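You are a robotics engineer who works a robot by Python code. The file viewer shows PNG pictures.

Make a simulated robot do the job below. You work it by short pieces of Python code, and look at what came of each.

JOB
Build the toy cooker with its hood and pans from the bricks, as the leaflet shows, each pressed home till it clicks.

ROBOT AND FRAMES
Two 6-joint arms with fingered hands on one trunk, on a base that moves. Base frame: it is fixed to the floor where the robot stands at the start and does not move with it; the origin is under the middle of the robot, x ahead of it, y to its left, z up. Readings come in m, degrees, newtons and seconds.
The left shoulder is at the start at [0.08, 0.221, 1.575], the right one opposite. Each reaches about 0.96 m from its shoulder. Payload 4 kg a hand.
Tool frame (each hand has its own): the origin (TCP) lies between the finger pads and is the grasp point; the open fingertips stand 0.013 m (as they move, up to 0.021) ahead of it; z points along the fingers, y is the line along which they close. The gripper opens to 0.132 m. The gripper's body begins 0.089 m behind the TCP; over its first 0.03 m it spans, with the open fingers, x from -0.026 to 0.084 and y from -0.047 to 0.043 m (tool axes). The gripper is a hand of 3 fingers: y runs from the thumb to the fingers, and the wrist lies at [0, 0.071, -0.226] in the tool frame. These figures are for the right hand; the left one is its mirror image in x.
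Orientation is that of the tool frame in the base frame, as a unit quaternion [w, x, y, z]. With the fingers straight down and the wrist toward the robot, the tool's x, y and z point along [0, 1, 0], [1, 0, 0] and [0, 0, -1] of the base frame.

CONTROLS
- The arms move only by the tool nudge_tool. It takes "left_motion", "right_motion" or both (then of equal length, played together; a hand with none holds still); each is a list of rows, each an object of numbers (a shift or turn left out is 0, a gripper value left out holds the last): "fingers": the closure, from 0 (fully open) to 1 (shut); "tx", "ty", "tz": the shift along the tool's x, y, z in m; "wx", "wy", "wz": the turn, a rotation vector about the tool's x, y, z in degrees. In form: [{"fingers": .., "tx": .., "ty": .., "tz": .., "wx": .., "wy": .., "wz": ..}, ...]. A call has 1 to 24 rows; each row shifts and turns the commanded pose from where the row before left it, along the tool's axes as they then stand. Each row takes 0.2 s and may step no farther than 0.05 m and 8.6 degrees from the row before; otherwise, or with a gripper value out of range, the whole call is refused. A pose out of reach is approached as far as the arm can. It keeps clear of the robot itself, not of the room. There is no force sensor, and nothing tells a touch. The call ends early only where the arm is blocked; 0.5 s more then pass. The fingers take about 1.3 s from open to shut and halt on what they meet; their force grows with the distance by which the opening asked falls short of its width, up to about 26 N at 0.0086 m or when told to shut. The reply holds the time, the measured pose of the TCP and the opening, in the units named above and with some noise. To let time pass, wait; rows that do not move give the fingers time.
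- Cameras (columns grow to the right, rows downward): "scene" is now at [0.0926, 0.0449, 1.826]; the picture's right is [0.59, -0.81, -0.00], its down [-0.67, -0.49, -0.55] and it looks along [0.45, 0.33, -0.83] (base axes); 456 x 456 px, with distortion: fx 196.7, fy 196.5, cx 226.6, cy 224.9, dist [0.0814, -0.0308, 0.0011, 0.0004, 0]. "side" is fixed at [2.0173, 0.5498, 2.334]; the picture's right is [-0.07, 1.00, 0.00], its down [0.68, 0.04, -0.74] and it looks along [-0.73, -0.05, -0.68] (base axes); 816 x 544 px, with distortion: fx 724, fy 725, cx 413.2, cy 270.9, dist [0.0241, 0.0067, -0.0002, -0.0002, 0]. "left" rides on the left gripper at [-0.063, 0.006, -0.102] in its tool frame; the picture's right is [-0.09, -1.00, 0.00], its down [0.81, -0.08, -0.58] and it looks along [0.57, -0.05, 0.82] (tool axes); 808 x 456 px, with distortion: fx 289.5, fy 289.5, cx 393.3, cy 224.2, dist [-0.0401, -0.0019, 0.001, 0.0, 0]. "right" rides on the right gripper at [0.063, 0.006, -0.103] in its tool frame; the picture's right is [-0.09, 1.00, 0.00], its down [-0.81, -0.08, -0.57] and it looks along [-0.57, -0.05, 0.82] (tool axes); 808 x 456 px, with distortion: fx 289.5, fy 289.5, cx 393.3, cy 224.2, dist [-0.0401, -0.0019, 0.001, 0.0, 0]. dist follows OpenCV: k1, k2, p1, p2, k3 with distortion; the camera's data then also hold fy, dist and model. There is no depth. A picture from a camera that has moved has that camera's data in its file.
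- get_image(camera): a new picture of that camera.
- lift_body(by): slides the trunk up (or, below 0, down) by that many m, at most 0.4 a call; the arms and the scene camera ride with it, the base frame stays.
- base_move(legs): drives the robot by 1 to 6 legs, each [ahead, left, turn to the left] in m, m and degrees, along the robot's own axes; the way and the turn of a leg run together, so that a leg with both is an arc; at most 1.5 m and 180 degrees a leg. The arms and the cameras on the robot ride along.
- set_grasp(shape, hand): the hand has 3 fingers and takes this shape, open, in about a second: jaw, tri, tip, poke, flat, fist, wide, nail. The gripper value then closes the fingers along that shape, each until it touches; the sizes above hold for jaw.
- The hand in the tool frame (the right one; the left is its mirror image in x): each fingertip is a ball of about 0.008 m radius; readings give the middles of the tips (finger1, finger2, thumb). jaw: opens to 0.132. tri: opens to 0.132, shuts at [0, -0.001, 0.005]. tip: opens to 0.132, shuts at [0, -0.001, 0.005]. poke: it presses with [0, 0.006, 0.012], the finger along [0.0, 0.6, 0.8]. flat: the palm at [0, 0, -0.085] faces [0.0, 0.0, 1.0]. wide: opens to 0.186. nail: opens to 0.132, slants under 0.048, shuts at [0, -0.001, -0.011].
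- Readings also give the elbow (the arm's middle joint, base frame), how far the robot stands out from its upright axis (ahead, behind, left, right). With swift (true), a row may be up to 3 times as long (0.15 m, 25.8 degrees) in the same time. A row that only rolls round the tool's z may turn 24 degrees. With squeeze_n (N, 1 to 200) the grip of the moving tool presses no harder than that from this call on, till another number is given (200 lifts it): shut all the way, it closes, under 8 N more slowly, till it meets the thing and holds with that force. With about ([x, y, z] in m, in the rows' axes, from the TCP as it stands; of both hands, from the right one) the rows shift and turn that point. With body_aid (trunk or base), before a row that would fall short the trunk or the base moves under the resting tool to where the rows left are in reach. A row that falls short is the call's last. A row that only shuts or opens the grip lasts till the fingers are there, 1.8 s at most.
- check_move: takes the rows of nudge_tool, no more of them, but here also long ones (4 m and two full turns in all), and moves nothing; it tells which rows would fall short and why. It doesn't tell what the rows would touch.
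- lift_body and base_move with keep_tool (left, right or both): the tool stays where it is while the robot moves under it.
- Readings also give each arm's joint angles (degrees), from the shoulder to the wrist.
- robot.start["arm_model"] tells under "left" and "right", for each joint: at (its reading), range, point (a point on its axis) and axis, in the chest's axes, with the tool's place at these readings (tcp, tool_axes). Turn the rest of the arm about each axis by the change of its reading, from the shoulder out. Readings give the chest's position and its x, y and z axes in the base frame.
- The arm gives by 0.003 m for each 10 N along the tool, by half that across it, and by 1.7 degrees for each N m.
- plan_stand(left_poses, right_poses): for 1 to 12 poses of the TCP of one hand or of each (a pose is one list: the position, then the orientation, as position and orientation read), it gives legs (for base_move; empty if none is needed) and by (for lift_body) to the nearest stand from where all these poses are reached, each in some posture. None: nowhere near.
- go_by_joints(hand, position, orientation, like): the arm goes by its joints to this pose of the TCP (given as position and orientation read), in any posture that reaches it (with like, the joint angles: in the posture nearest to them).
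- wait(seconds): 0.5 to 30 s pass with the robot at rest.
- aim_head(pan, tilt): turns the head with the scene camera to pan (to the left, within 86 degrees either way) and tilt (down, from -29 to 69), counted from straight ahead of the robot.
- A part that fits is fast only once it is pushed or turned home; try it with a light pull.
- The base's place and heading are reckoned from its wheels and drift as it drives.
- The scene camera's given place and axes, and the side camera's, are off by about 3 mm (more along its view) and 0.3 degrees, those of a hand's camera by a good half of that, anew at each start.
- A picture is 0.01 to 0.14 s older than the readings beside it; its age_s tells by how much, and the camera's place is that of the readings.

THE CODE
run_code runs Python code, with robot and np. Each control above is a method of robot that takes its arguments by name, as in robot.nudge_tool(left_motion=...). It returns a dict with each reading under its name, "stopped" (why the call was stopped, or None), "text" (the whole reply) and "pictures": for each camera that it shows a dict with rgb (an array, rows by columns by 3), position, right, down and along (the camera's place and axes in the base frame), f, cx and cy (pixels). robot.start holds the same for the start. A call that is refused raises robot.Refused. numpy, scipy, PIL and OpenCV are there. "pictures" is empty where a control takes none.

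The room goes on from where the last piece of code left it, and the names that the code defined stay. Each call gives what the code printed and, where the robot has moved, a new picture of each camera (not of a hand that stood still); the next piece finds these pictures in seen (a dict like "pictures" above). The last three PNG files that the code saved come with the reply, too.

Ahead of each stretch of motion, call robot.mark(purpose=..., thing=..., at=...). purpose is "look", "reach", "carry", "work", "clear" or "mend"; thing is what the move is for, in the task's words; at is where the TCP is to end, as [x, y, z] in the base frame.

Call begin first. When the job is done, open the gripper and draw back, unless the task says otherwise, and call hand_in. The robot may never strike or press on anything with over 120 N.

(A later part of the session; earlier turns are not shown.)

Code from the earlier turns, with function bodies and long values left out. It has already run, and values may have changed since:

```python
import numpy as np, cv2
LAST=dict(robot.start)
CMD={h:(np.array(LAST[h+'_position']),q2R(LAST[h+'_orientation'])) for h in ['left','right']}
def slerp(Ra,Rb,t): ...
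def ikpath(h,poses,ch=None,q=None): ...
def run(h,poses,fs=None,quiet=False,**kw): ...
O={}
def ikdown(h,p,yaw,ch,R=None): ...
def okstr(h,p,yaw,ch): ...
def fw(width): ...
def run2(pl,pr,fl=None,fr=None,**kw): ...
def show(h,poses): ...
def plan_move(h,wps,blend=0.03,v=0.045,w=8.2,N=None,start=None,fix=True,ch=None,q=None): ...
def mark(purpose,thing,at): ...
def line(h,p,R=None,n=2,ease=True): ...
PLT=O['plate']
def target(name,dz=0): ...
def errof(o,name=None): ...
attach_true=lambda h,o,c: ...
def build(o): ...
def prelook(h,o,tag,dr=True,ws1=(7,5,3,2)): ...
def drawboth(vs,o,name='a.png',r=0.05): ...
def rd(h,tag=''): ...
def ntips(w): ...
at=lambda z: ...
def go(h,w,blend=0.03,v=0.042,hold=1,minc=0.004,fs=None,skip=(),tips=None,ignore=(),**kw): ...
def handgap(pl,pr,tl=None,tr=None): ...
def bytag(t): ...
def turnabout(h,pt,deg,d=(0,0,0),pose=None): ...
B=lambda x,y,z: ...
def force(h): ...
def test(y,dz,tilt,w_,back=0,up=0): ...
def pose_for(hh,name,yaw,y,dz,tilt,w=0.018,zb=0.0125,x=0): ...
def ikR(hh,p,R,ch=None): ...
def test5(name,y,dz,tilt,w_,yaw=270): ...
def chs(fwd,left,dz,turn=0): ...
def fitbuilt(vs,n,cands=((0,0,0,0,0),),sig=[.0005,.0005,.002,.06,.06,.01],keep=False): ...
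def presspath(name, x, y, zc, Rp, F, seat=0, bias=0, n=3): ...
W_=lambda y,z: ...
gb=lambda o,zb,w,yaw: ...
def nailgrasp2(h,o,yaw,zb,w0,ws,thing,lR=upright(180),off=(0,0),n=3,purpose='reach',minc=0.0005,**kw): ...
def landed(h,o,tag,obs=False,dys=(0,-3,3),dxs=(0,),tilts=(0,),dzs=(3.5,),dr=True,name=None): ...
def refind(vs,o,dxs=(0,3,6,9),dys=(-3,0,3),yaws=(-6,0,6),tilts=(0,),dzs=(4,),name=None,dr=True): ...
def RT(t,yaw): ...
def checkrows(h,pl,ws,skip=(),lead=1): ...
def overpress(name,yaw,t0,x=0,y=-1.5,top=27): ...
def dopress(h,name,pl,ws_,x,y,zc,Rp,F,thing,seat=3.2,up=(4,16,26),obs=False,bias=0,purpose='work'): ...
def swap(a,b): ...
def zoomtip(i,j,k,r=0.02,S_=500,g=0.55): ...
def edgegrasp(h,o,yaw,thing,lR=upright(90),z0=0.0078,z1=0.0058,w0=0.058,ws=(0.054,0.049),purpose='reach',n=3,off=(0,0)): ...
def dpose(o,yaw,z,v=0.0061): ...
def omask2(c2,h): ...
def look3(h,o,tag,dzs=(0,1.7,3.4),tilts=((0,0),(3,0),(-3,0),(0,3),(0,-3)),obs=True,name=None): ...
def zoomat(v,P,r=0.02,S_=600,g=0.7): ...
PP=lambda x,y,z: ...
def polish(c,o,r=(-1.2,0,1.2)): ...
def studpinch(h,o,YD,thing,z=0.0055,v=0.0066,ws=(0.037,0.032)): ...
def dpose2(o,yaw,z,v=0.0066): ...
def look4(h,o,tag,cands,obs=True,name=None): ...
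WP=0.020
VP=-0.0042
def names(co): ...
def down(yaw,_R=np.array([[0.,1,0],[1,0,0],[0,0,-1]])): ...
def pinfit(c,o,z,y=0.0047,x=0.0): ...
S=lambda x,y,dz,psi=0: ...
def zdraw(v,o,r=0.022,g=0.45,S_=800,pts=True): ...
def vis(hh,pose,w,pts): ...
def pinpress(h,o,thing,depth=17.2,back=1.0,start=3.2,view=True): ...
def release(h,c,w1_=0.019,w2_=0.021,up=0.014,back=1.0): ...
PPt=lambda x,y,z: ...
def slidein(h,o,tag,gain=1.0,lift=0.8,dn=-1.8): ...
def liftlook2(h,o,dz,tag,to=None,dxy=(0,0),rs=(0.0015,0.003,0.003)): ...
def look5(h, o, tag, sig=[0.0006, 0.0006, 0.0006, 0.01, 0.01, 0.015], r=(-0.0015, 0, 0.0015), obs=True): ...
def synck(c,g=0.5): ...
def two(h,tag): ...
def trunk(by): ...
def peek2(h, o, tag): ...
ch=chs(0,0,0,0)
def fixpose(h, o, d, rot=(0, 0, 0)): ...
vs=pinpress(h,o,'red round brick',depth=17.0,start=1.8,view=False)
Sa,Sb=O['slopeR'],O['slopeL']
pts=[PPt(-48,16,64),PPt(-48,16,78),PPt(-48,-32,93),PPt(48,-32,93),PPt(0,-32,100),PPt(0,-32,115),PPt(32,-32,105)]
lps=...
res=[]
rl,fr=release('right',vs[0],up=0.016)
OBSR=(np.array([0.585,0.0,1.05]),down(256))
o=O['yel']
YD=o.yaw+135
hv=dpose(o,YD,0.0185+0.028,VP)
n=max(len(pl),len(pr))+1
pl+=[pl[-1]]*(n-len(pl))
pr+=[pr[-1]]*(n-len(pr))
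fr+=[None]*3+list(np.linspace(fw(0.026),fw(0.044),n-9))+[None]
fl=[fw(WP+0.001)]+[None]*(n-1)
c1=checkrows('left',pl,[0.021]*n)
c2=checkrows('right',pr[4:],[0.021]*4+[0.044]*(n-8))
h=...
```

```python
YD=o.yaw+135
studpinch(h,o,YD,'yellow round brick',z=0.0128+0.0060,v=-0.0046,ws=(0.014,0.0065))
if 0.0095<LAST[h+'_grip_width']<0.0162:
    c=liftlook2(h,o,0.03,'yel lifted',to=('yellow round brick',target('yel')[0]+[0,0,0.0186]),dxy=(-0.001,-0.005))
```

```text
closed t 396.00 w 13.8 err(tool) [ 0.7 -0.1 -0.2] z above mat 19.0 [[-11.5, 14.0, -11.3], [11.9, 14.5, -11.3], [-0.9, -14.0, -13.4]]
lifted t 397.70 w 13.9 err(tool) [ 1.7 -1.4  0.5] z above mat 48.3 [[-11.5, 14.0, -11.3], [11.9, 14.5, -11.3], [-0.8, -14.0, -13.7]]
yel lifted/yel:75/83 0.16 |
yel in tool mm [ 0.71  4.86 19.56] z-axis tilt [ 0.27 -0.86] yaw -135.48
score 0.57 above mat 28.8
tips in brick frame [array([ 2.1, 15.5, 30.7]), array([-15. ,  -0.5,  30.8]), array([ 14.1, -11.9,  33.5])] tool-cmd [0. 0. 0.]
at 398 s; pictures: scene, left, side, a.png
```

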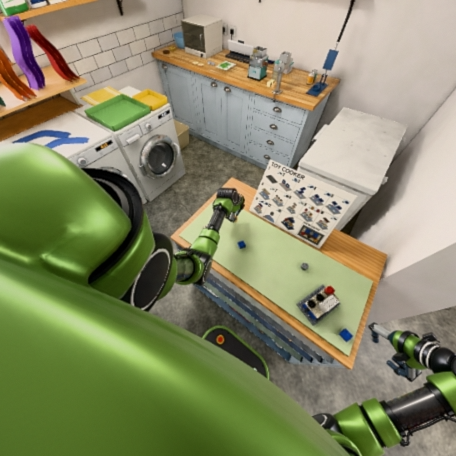

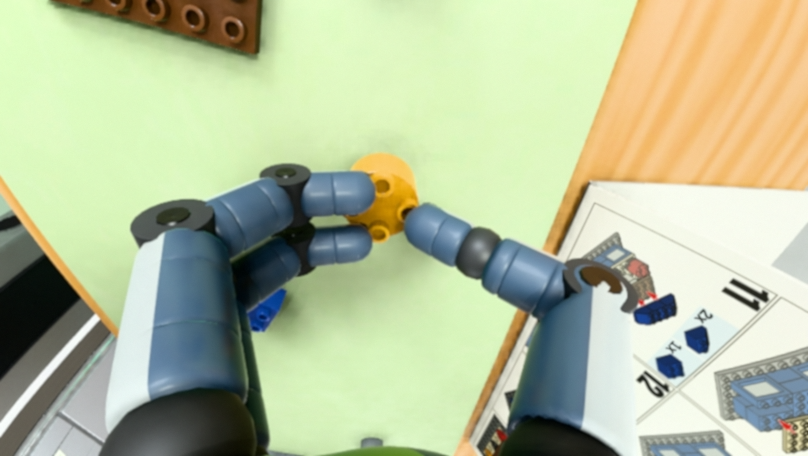

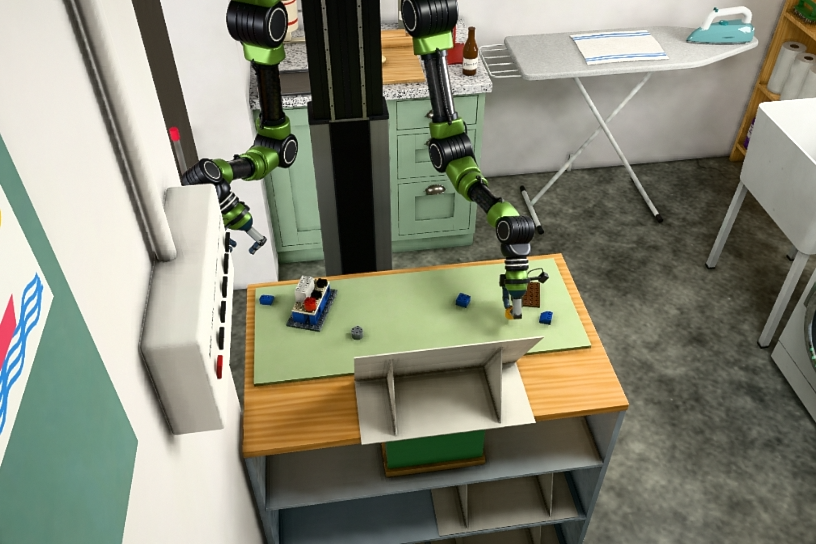

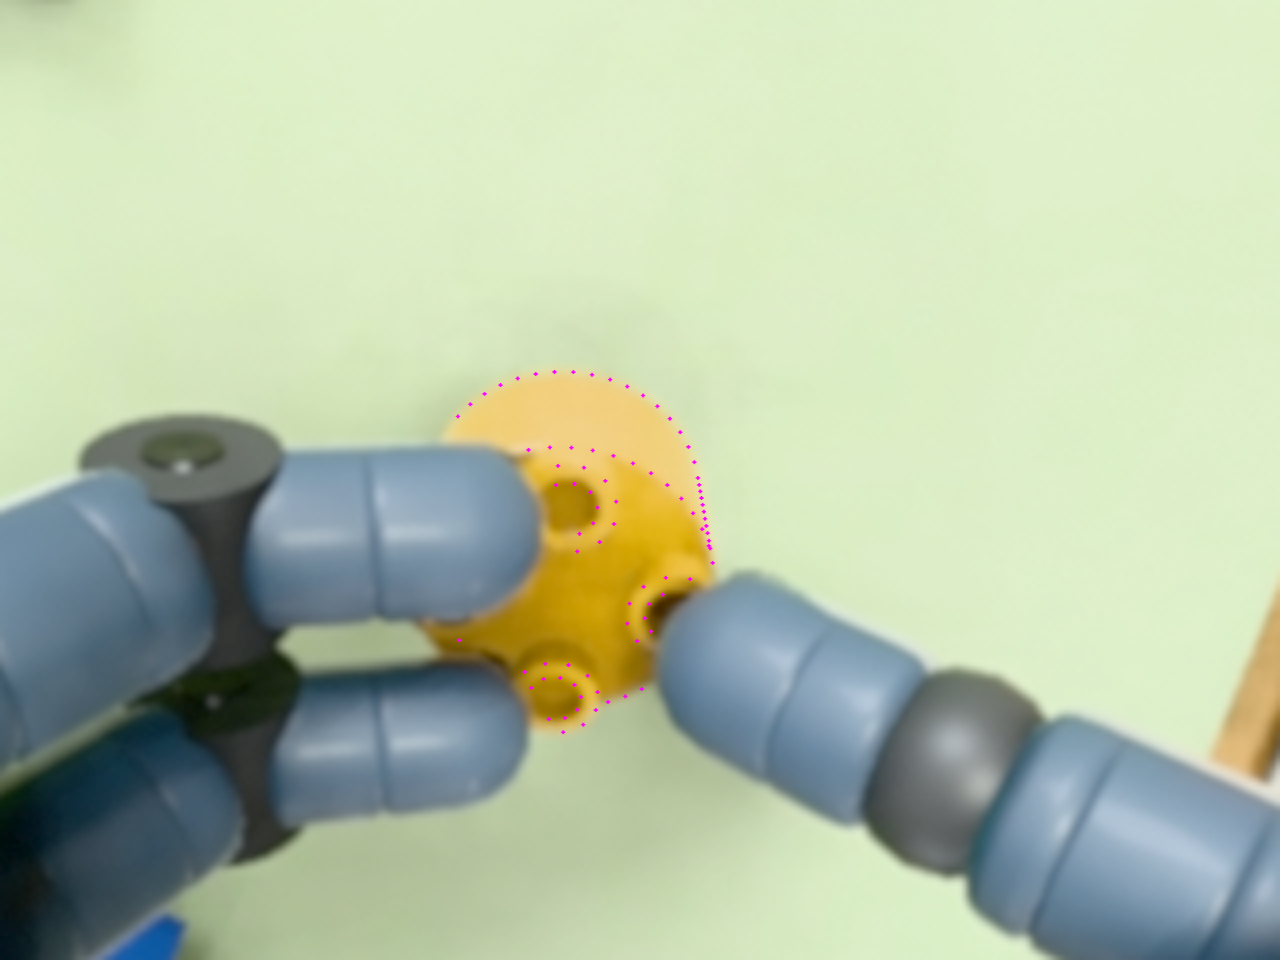

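```python
YL=PLT.yaw+45
hv=S(-1.5,1.5,9);pa,Ra=CMD[h]
w=[(pa+[0.0,-0.09,0.04],down(165)),(np.array([0.625,0.37,0.995]),down(85)),(hv[0]+[0.0,0.035,0.014],down(42)),hv]
pl=plan_move(h,w,blend=0.025,v=0.04);g_=handgap(pl,[CMD['right']]*len(pl));print(g_)
if g_[0]>0.02:
    ok=go(h,w,minc=0.0012,v=0.04,blend=0.025)
    if ok: vs=look5(h,o,'yel hover slot',sig=[.0006,.0006,.0008,.02,.02,.015])
```

```text
(np.float64(0.04834820121910027), 19)
left 21 rows; max err 0.0000 q4 min 69 q6 min -111.9 q7 [149.  69.] bad rows [] z min 0.948
clear mm: wh2 2.3 held@19.0 | wh1 2.3 held@19.0 | pan3 4.8 held@19.0 | cream2 11.2 held@19.0
left t=403.1 pos [0.5785 0.1996 0.9761] err mm [-2.  -1.  -1.4] rot err [-0.03 -0.19 -0.03] grip 0.0134 q [-37.8, 23.1, 0.0, 71.1, 37.6, -112.0, 69.7] chest z 1.5451 stopped None
left score 0.37 [ 1.8 -0.5 -1.5  0.7 -1.7  0.1]
right score 0.69 [ 1.7  1.4  1.2 -1.4  1.4  0.6]
yel hover slot/yel:72/84 0.38 | yel hover slot/plate:143/147 0.40 | yel hover slot obs/yel:75/77 0.37 | yel hover slot obs/plate:554/575 0.28 |
ERR (array([-4.39, -2.16,  9.6 ]), array([ 0.16,  0.13, -0.06])) | plate [0.6305 0.1798 0.8913] -9.33 | tool-cmd [-2.75 -1.71 -0.37] in tool [ 0.1   4.6  18.61]
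at 403 s; pictures: scene, left, side, a.png
```

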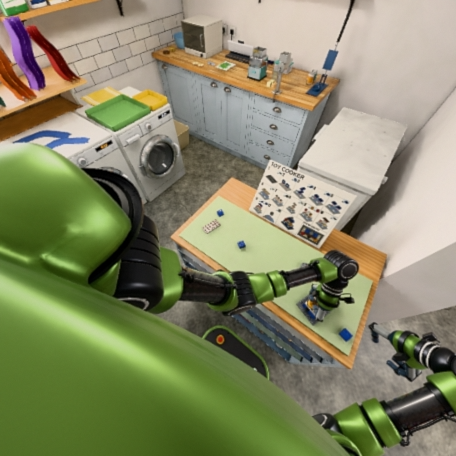

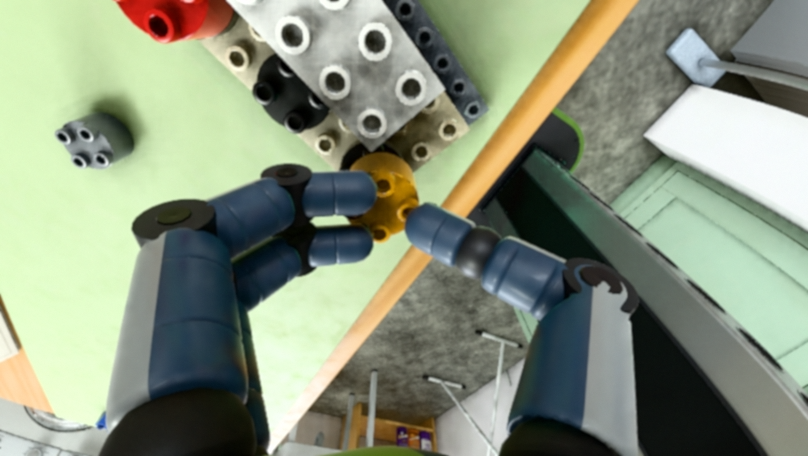

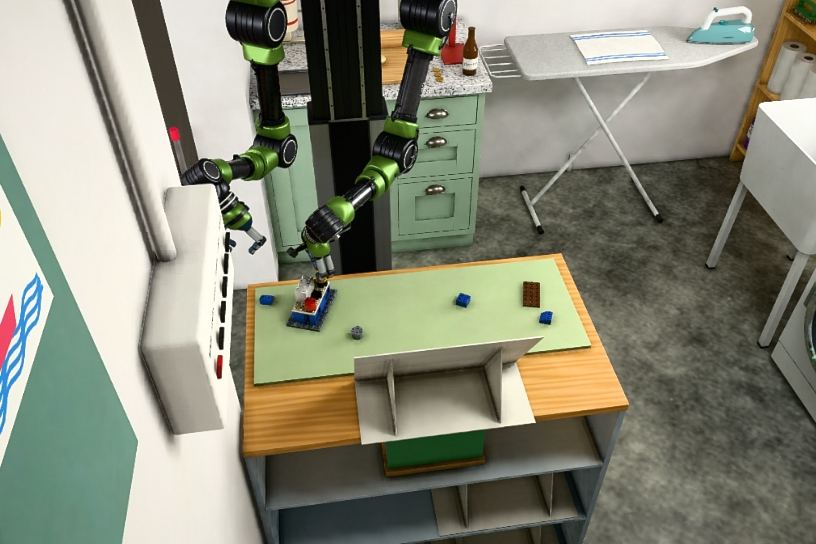

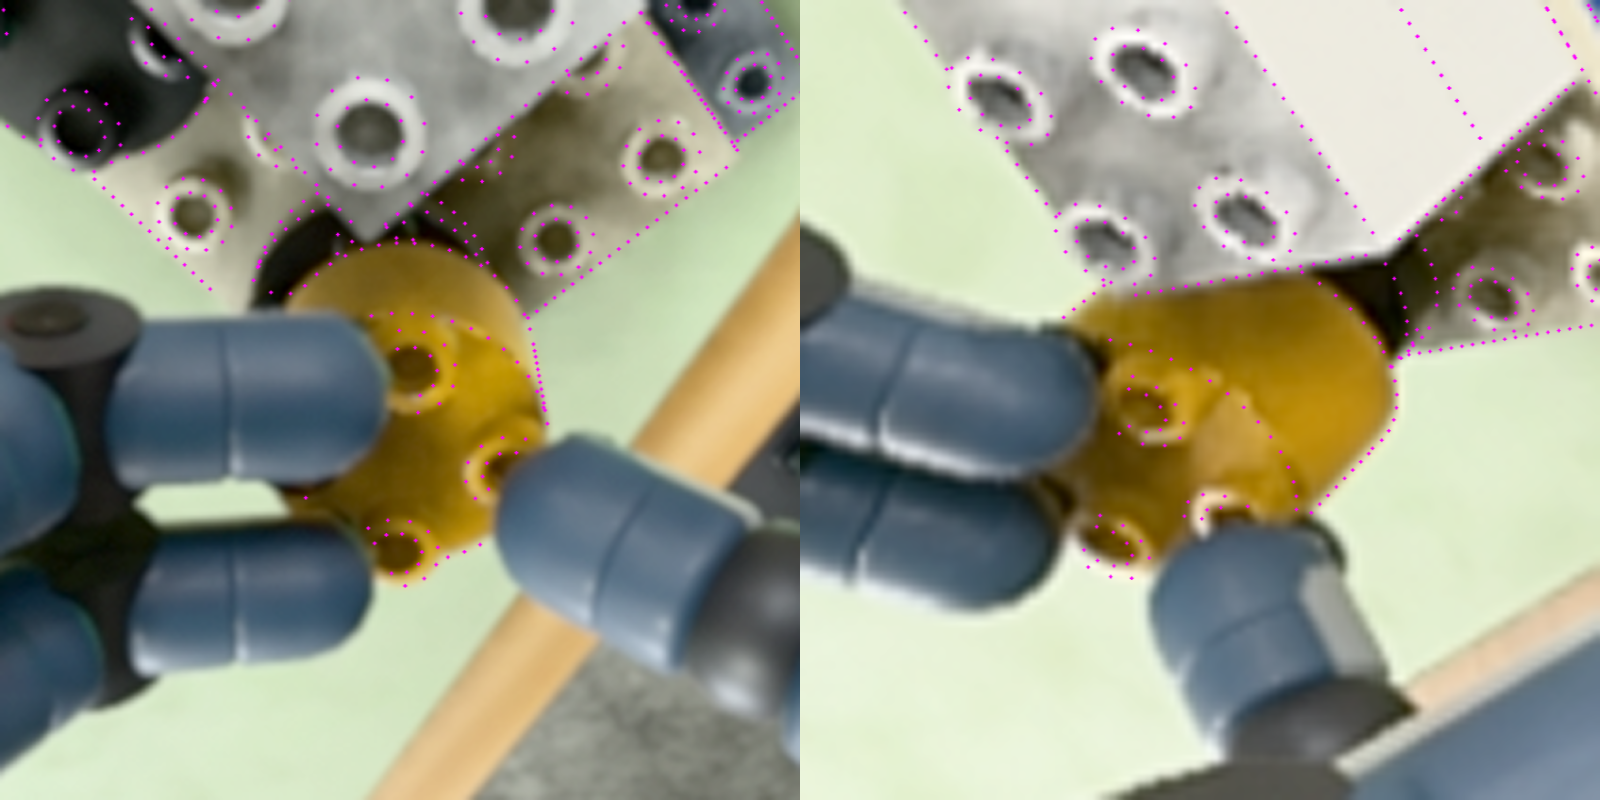

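```python
vs=look5(h,o,'yel hover slot b',sig=[.0006,.0006,.0008,.02,.02,.015])
e=errof(o)[0]
if np.linalg.norm(e[:2]-[-4.39,-2.16])<0.8:
    attach_true(h,o,vs[0]);synck(vs[0],0.6)
    pl=[S(-1,-0.5,8.3),S(0,0,6.3),S(0,0,5.7)];run(h,pl,quiet=True);rd(h)
    vs=look5(h,o,'yel low',sig=[.0006,.0006,.0008,.02,.02,.015])
```

```text
left score 0.72 [ 0.5 -1.3 -0.  -0.3 -2.6 -0.1]
right score 0.68 [ 0.5  1.3  1.2 -0.7 -0.2  0.5]
yel hover slot b/yel:80/85 0.23 | yel hover slot b/plate:142/147 0.34 | yel hover slot b obs/yel:81/84 0.28 | yel hover slot b obs/plate:552/575 0.29 |
ERR (array([-4.45, -1.7 ,  8.54]), array([ 0.92, -0.51, -0.29])) | plate [0.6306 0.18   0.8913] -9.3 | tool-cmd [-2.69 -1.54 -0.69] in tool [ 0.52  4.89 19.36]
 t 403.80 w 13.4 err(tool) [ 0.5 -0.1 -0. ] z above mat 82.8 [[-12.1, 14.1, -12.1], [11.9, 14.5, -11.3], [-0.8, -14.0, -13.7]]
left score 0.77 [ 1.4 -1.6 -0.2 -0.3 -2.2  1.3]
right score 0.69 [ 0.4  1.3  1.  -0.8 -0.2  0.4]
yel low/yel:73/79 0.28 | yel low/plate:131/142 0.36 | yel low obs/yel:87/90 0.32 | yel low obs/plate:563/578 0.30 |
ERR (array([-0.4 , -0.51,  5.16]), array([ 0.4 ,  0.33, -0.37])) | plate [0.6306 0.1801 0.8913] -9.29 | tool-cmd [-0.47 -0.34 -0.86] in tool [ 0.33  4.9  19.03]
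at 404 s; pictures: scene, left, side, a.png
```

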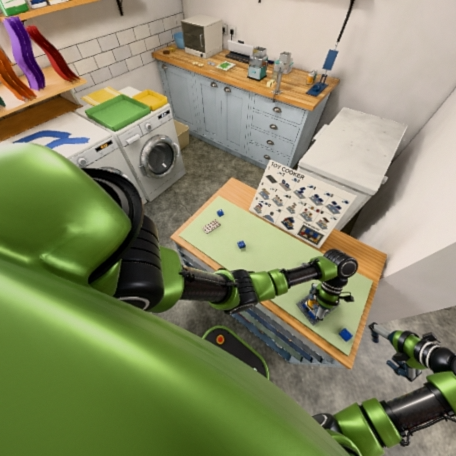

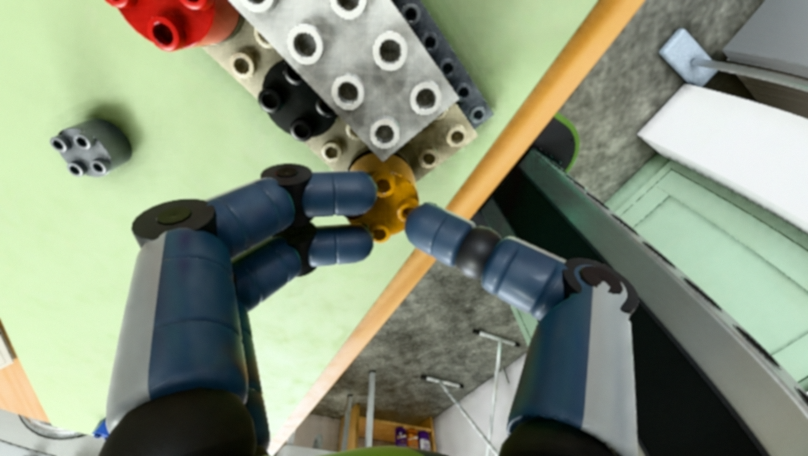

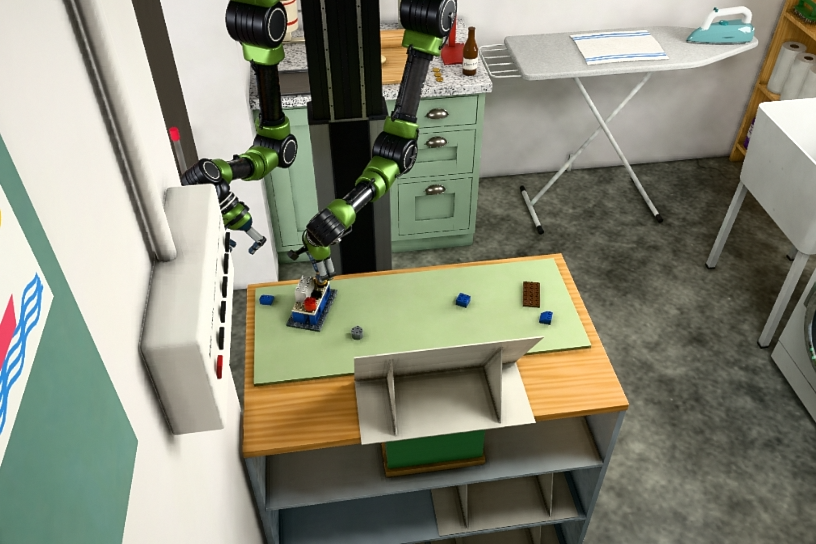

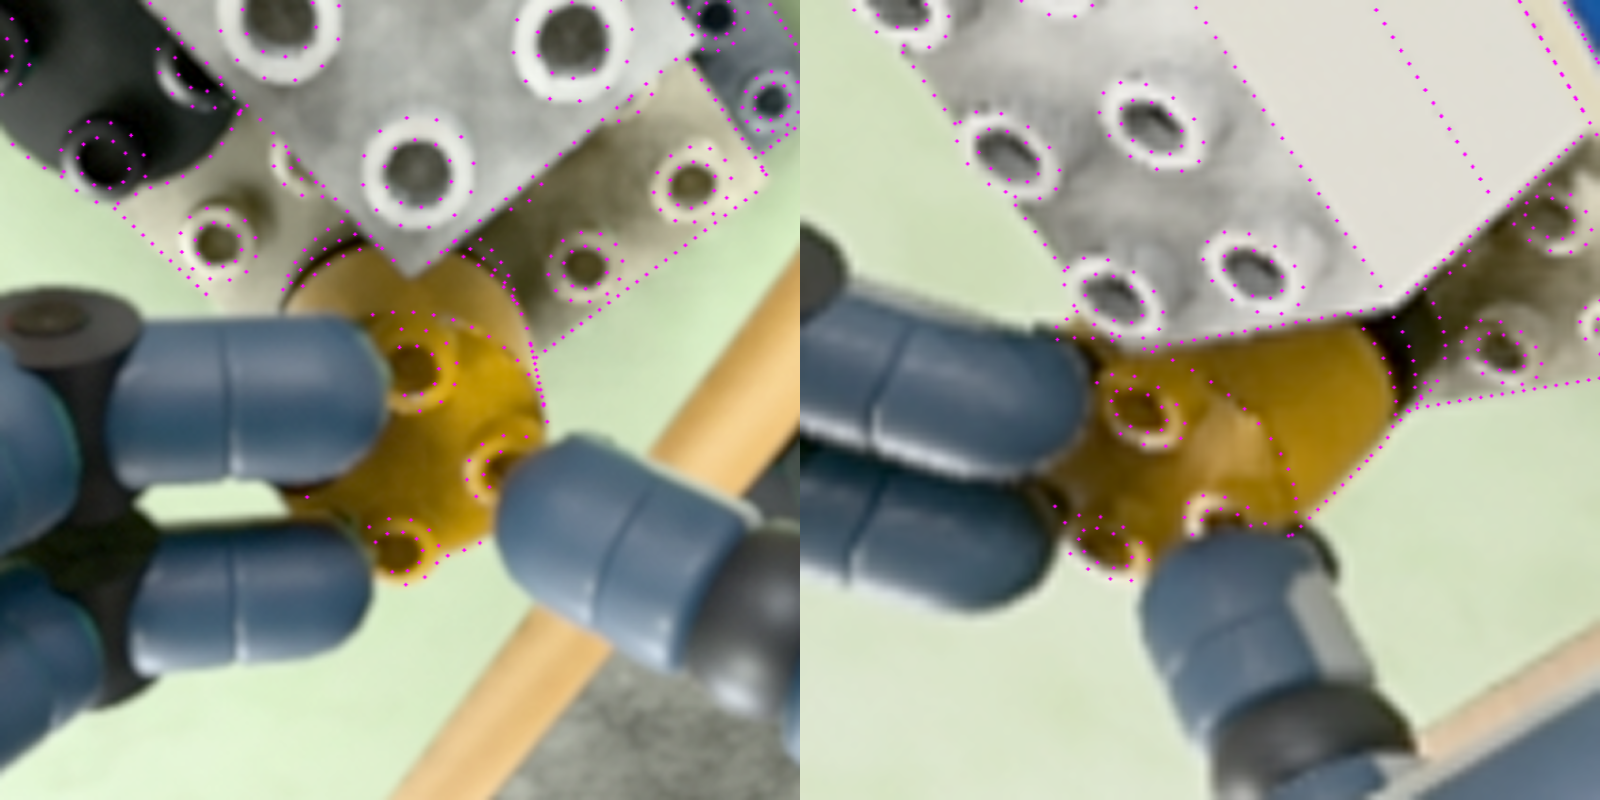

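```python
attach_true(h,o,vs[0])
pl=[fixpose(h,o,[0.35,0.45,-0.4],(-0.2,0,0.3)),fixpose(h,o,[0.35,0.45,-1.6],(-0.2,0,0.3)),fixpose(h,o,[0.35,0.45,-3.2],(-0.2,0,0.3))];run(h,pl,quiet=True);rd(h)
vs=look5(h,o,'yel set',sig=[.0006,.0006,.0008,.02,.02,.015])
```

```text
t 404.50 w 13.4 err(tool) [ 0.7 -0.  -0.3] z above mat 79.9 [[-12.1, 14.1, -12.1], [12.3, 14.0, -12.1], [-0.8, -14.0, -13.7]]
left score 0.65 [ 2.   0.7  0.8 -0.9 -1.7  1.1]
right score 0.70 [ 0.3  1.4  1.  -0.7  0.6 -1.1]
yel set/yel:72/81 0.31 | yel set/plate:113/118 0.32 | yel set obs/yel:77/80 0.27 | yel set obs/plate:548/575 0.32 |
ERR (array([-0.08,  0.07,  3.5 ]), array([0.57, 0.3 , 0.13])) | plate [0.631  0.18   0.8913] -9.33 | tool-cmd [-0.02 -0.31  0.55] in tool [ 0.44  4.83 18.92]
at 405 s; pictures: scene, side, a.png
```

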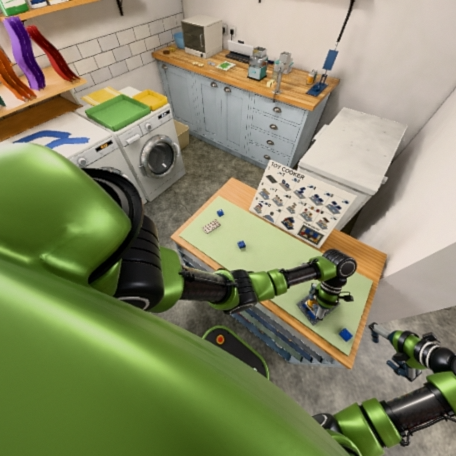

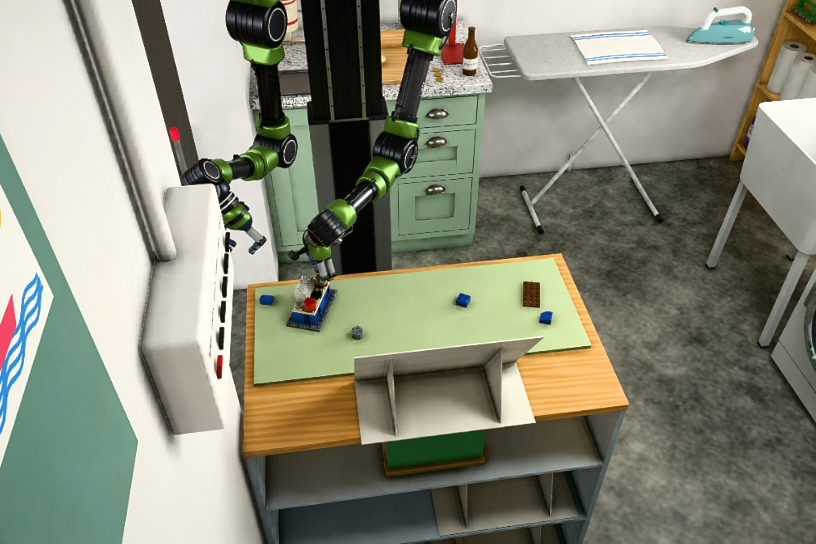

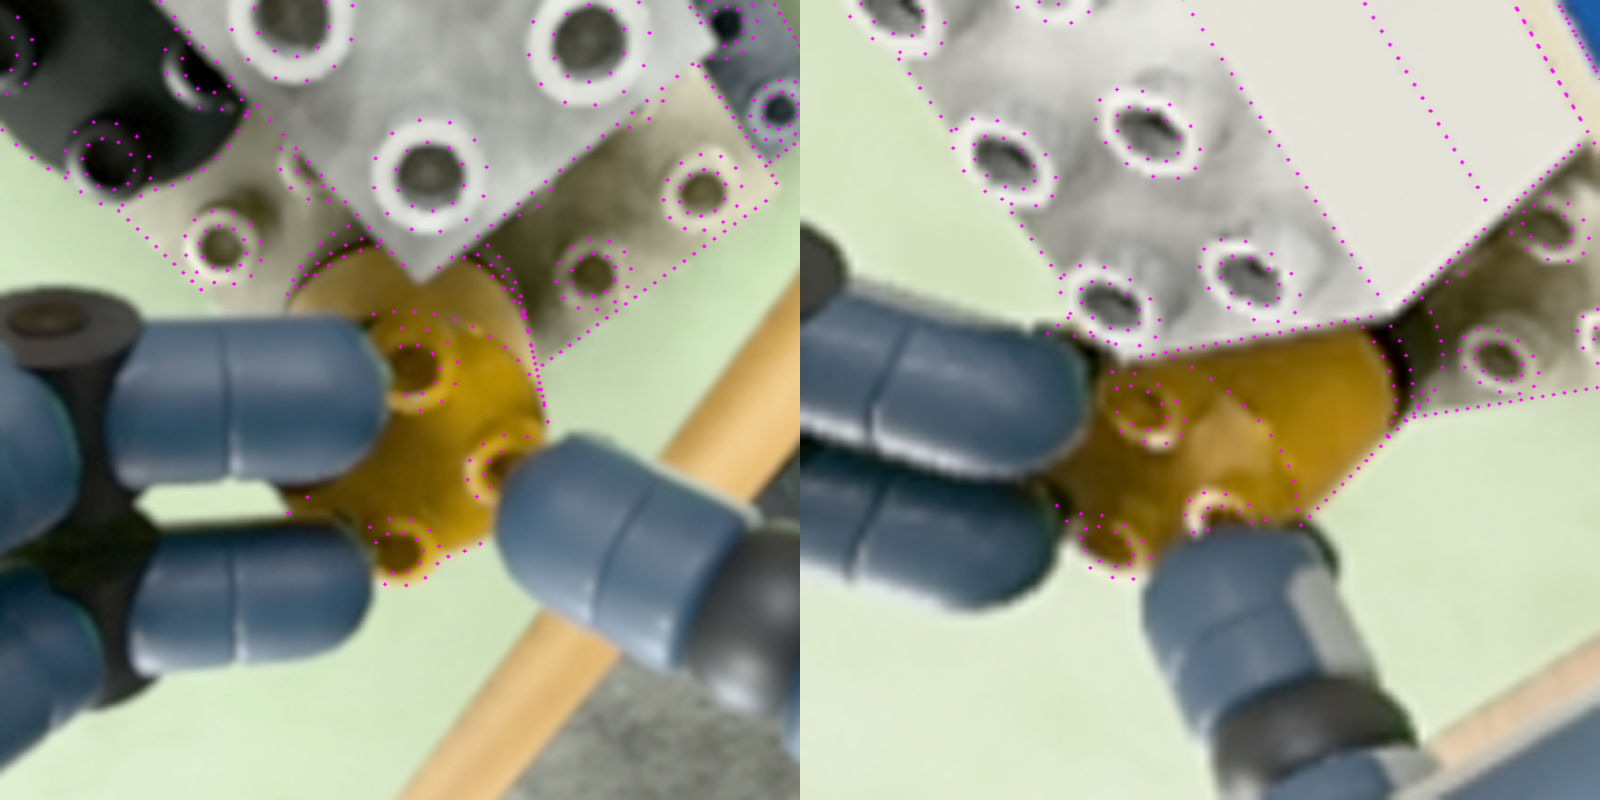

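```python
vs=pinpress(h,o,'yellow round brick',depth=17.4,start=3.0,view=False);drawboth(vs,o)
```

```text
t 405.80 w 17.2 err(tool) [  0.3   0.4 -14.4] z above mat 73.6 [[-12.6, 15.4, -12.7], [12.3, 14.0, -12.1], [-0.1, -14.6, -15.7]]
F 48
search plate 0.74 [0.6319 0.1801 0.8913] -9.5
plate [0.6311 0.1799 0.8913] -9.35 score 0.74
tips rel slot [array([16.7, -1.3, 28.5]), array([-1.8, 15.4, 27.6]), array([-13.4, -13.4,  32.2])]
true-cmd [ 0.4  0.1 14.5]
  cand (0, 0, 0, 0, 0) (array([ 0.02, -0.  , -0.29]), array([-0.48, -0.03, -0.  ])) score 0.74
  cand (0, 1.6, 0, 0, 0) (array([ 0.02, -0.  , -0.26]), array([-0.45, -0.02, -0.  ])) score 0.74
  cand (0, 3.2, 0, 0, 0) (array([ 0.02, -0.02,  1.18]), array([-1.19, -1.15, -0.  ])) score 0.33
best yel (array([ 0.02, -0.  , -0.26]), array([-0.45, -0.02, -0.  ]))
at 406 s; pictures: scene, left, side, a.png
```

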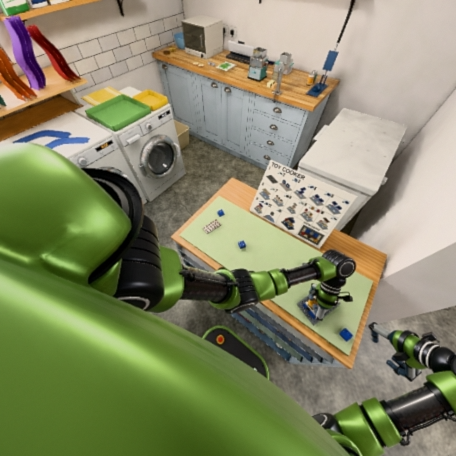

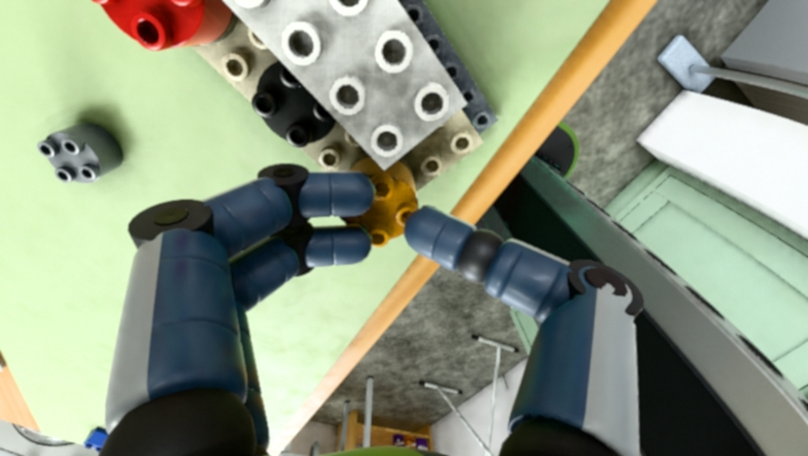

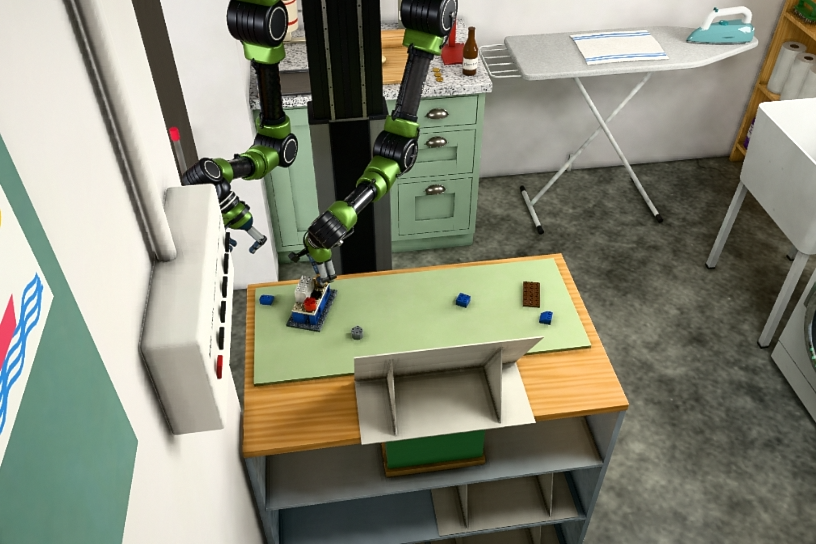

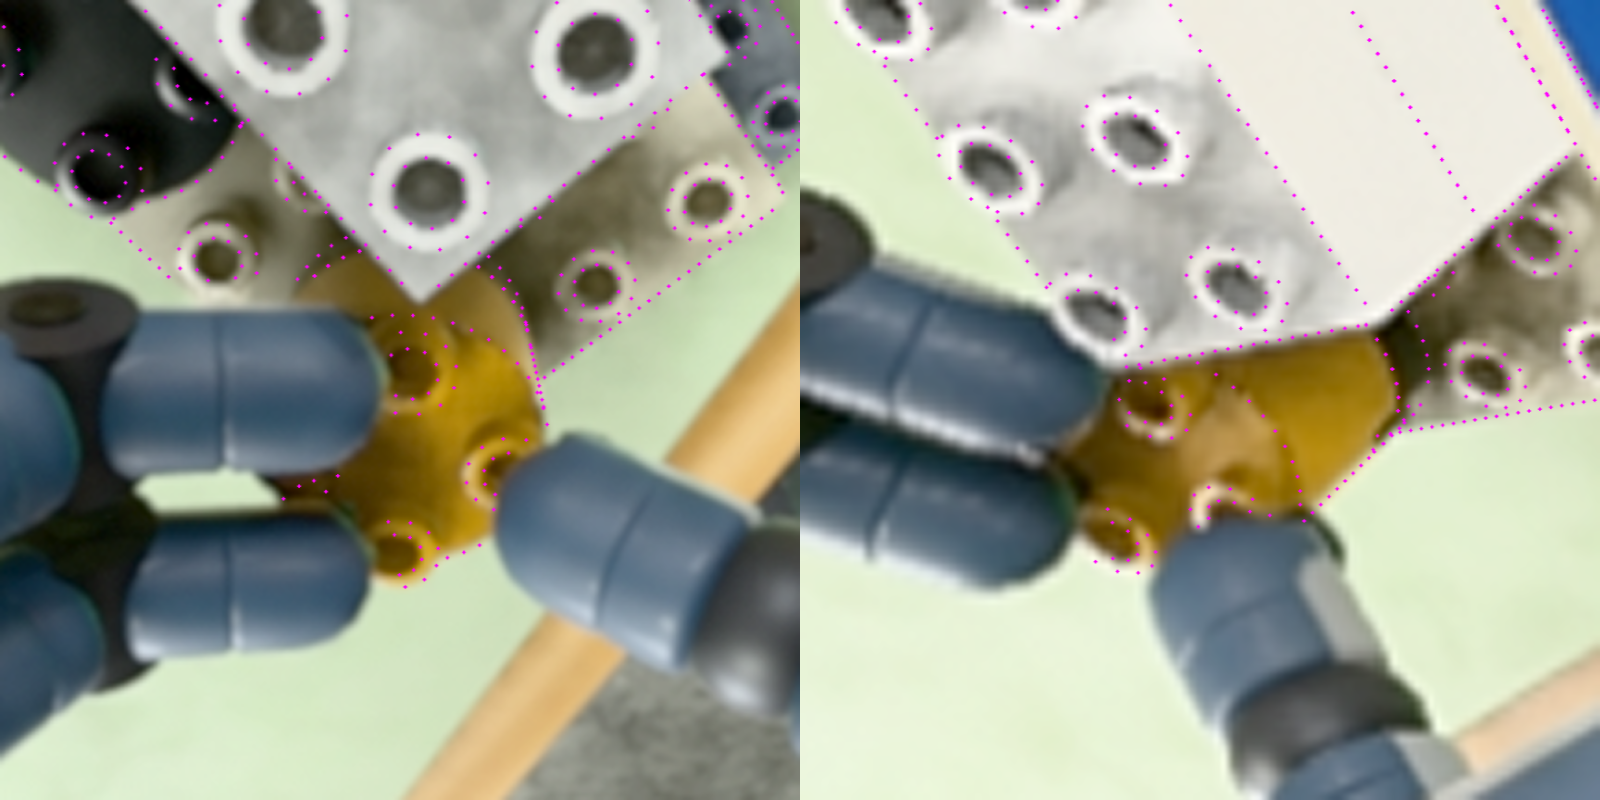

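```python
build(O['yel'])
rl,fl=release(h,vs[0],0.019,0.019,up=0.016,back=0.5)
o=O['brown'];YD=o.yaw+135
def bpose(o,yaw,z,v=-0.0044,ctr=(0,-0.008)):
    R=down(yaw);return (o.p+o.R@np.r_[ctr,0]+R[:,1]*v+[0,0,z],R)
hv=bpose(o,YD,0.034)
w=[(rl[-1][0]+[-0.004,0.04,0.016],down(45)),(np.array([0.585,0.45,0.99]),down(100)),(hv[0]+[0.005,-0.05,0.03],hv[1]),hv]
pl=rl+plan_move(h,w,start=rl[-1],v=0.042);pl+=[pl[-1]];fl+=[None]*(len(pl)-len(fl));fl[8]=fw(0.0175)
show(h,pl);c1=checkrows(h,pl[4:],[0.019]*(len(pl)-4));print(handgap(pl,[CMD['right']]*len(pl)))
fl[8]=None
if c1>0.003 and ikpath(h,pl)[1].max()<5e-4:
    mark('reach','brown plate',hv[0]);run(h,pl,fl);c=prelook(h,o,'brown hover')
```

```text
left 23 rows; max err 0.0000 q4 min 64 q6 min -112.0 q7 [66. 84.] bad rows [] z min 0.925
rows clear: wh2 10.0 f0.0.00@0 w19 | yel 11.4 f0.0.00@0 w19 | wh1 22.8 f0.0.00@0 w19 | brown 25.6 T0.0.00@17 w19 ik 1e-05
(np.float64(0.05060411281783464), 4)
left t=411.4 pos [0.5441 0.7761 0.925 ] err mm [ 2.1 -1.6 -0.3] rot err [ 0.25 -0.03 -0.17] grip 0.0187 q [35.1, 17.2, 0.0, 71.4, 39.7, -92.6, 84.6] chest z 1.5453 stopped None
brown hover/brown:371/412 0.22 |
brown [0.5398 0.7904 0.8913] yaw -3.41 moved mm [0.3 1.4 0. ] deg 0.2 dl [ 0.   0.  -0.1  0.1 -0.2 -0.1]
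true-cmd mm [ 1.95  0.02 -0.76] deg [ 0.15  0.07 -0.17] | true-meas [-0.17  1.65 -0.5 ]
at 411 s; pictures: scene, left, side, a.png
```

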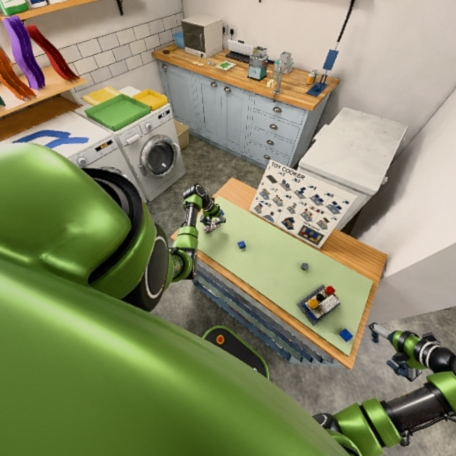

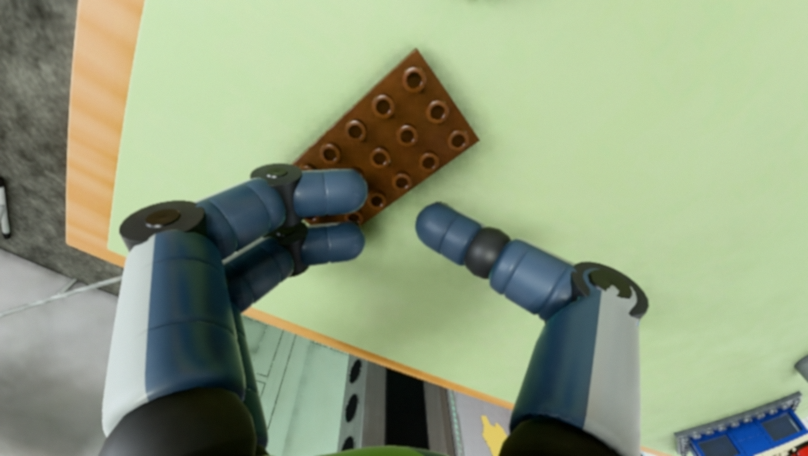

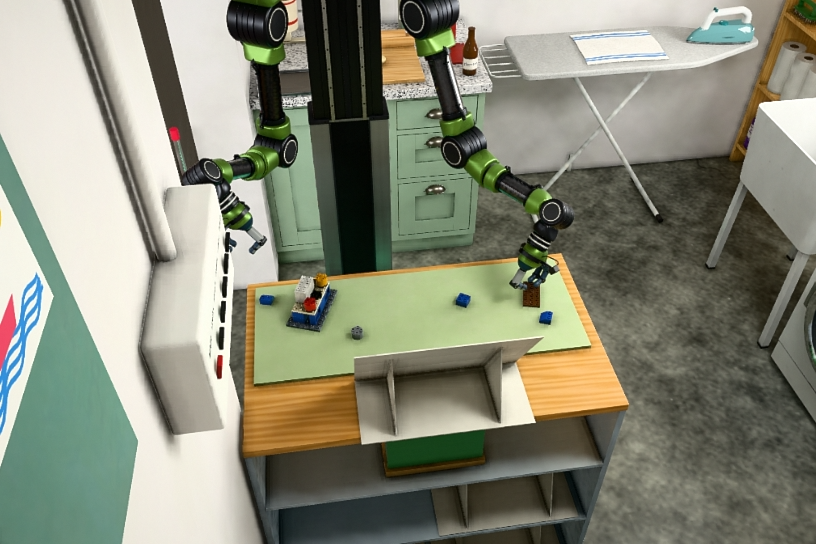

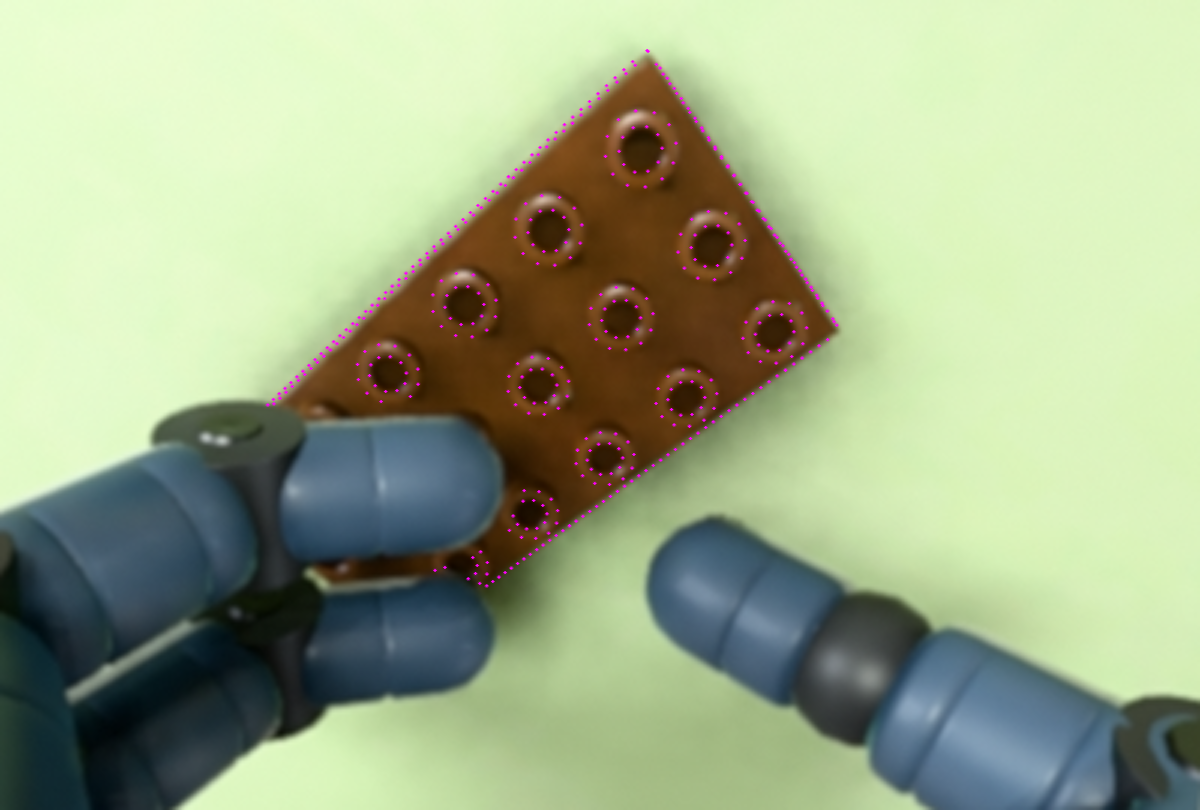

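```python
YD=o.yaw+135
CMD[h]=(CMD[h][0]-np.array([0.0007,0,0]),CMD[h][1])
g=bpose(o,YD,0.0058,v=-0.0046);pl=line(h,*g,3)+[g]*3;assert ikpath(h,pl)[1].max()<5e-4
mark('reach','brown plate',g[0]);run(h,pl,[None]*4+[fw(0.013),fw(0.0065)],quiet=True);rd(h,'closed')
if 0.0095<LAST[h+'_grip_width']<0.0162:
    c=liftlook2(h,o,0.03,'brown lifted',to=('brown plate',target('brown')[0]+[0,0,0.006]),dxy=(0.001,-0.005))
else: c=peek2(h,o,'brown pinched')
```

```text
closed t 413.30 w 15.1 err(tool) [-1.5 -1.8 -0.4] z above mat 6.2 [[-11.8, 13.9, -12.3], [12.3, 14.4, -12.4], [0.0, -13.7, -14.7]]
lifted t 414.80 w 14.5 err(tool) [1.5 0.6 0.7] z above mat 35.1 [[-11.8, 13.9, -12.3], [12.2, 14.2, -10.8], [0.0, -13.7, -14.7]]
brown lifted/brown:271/305 0.29 |
brown in tool mm [-5.28  9.83  6.44] z-axis tilt [0.08 0.76] yaw -135.21
score 0.74 above mat 30.1
tips in brick frame [array([ 2. ,  7.3, 18.8]), array([-15.3,  -9.4,  17.3]), array([ 13. , -20.6,  20.8])] tool-cmd [0. 0. 0.]
at 415 s; pictures: scene, left, side, a.png
```

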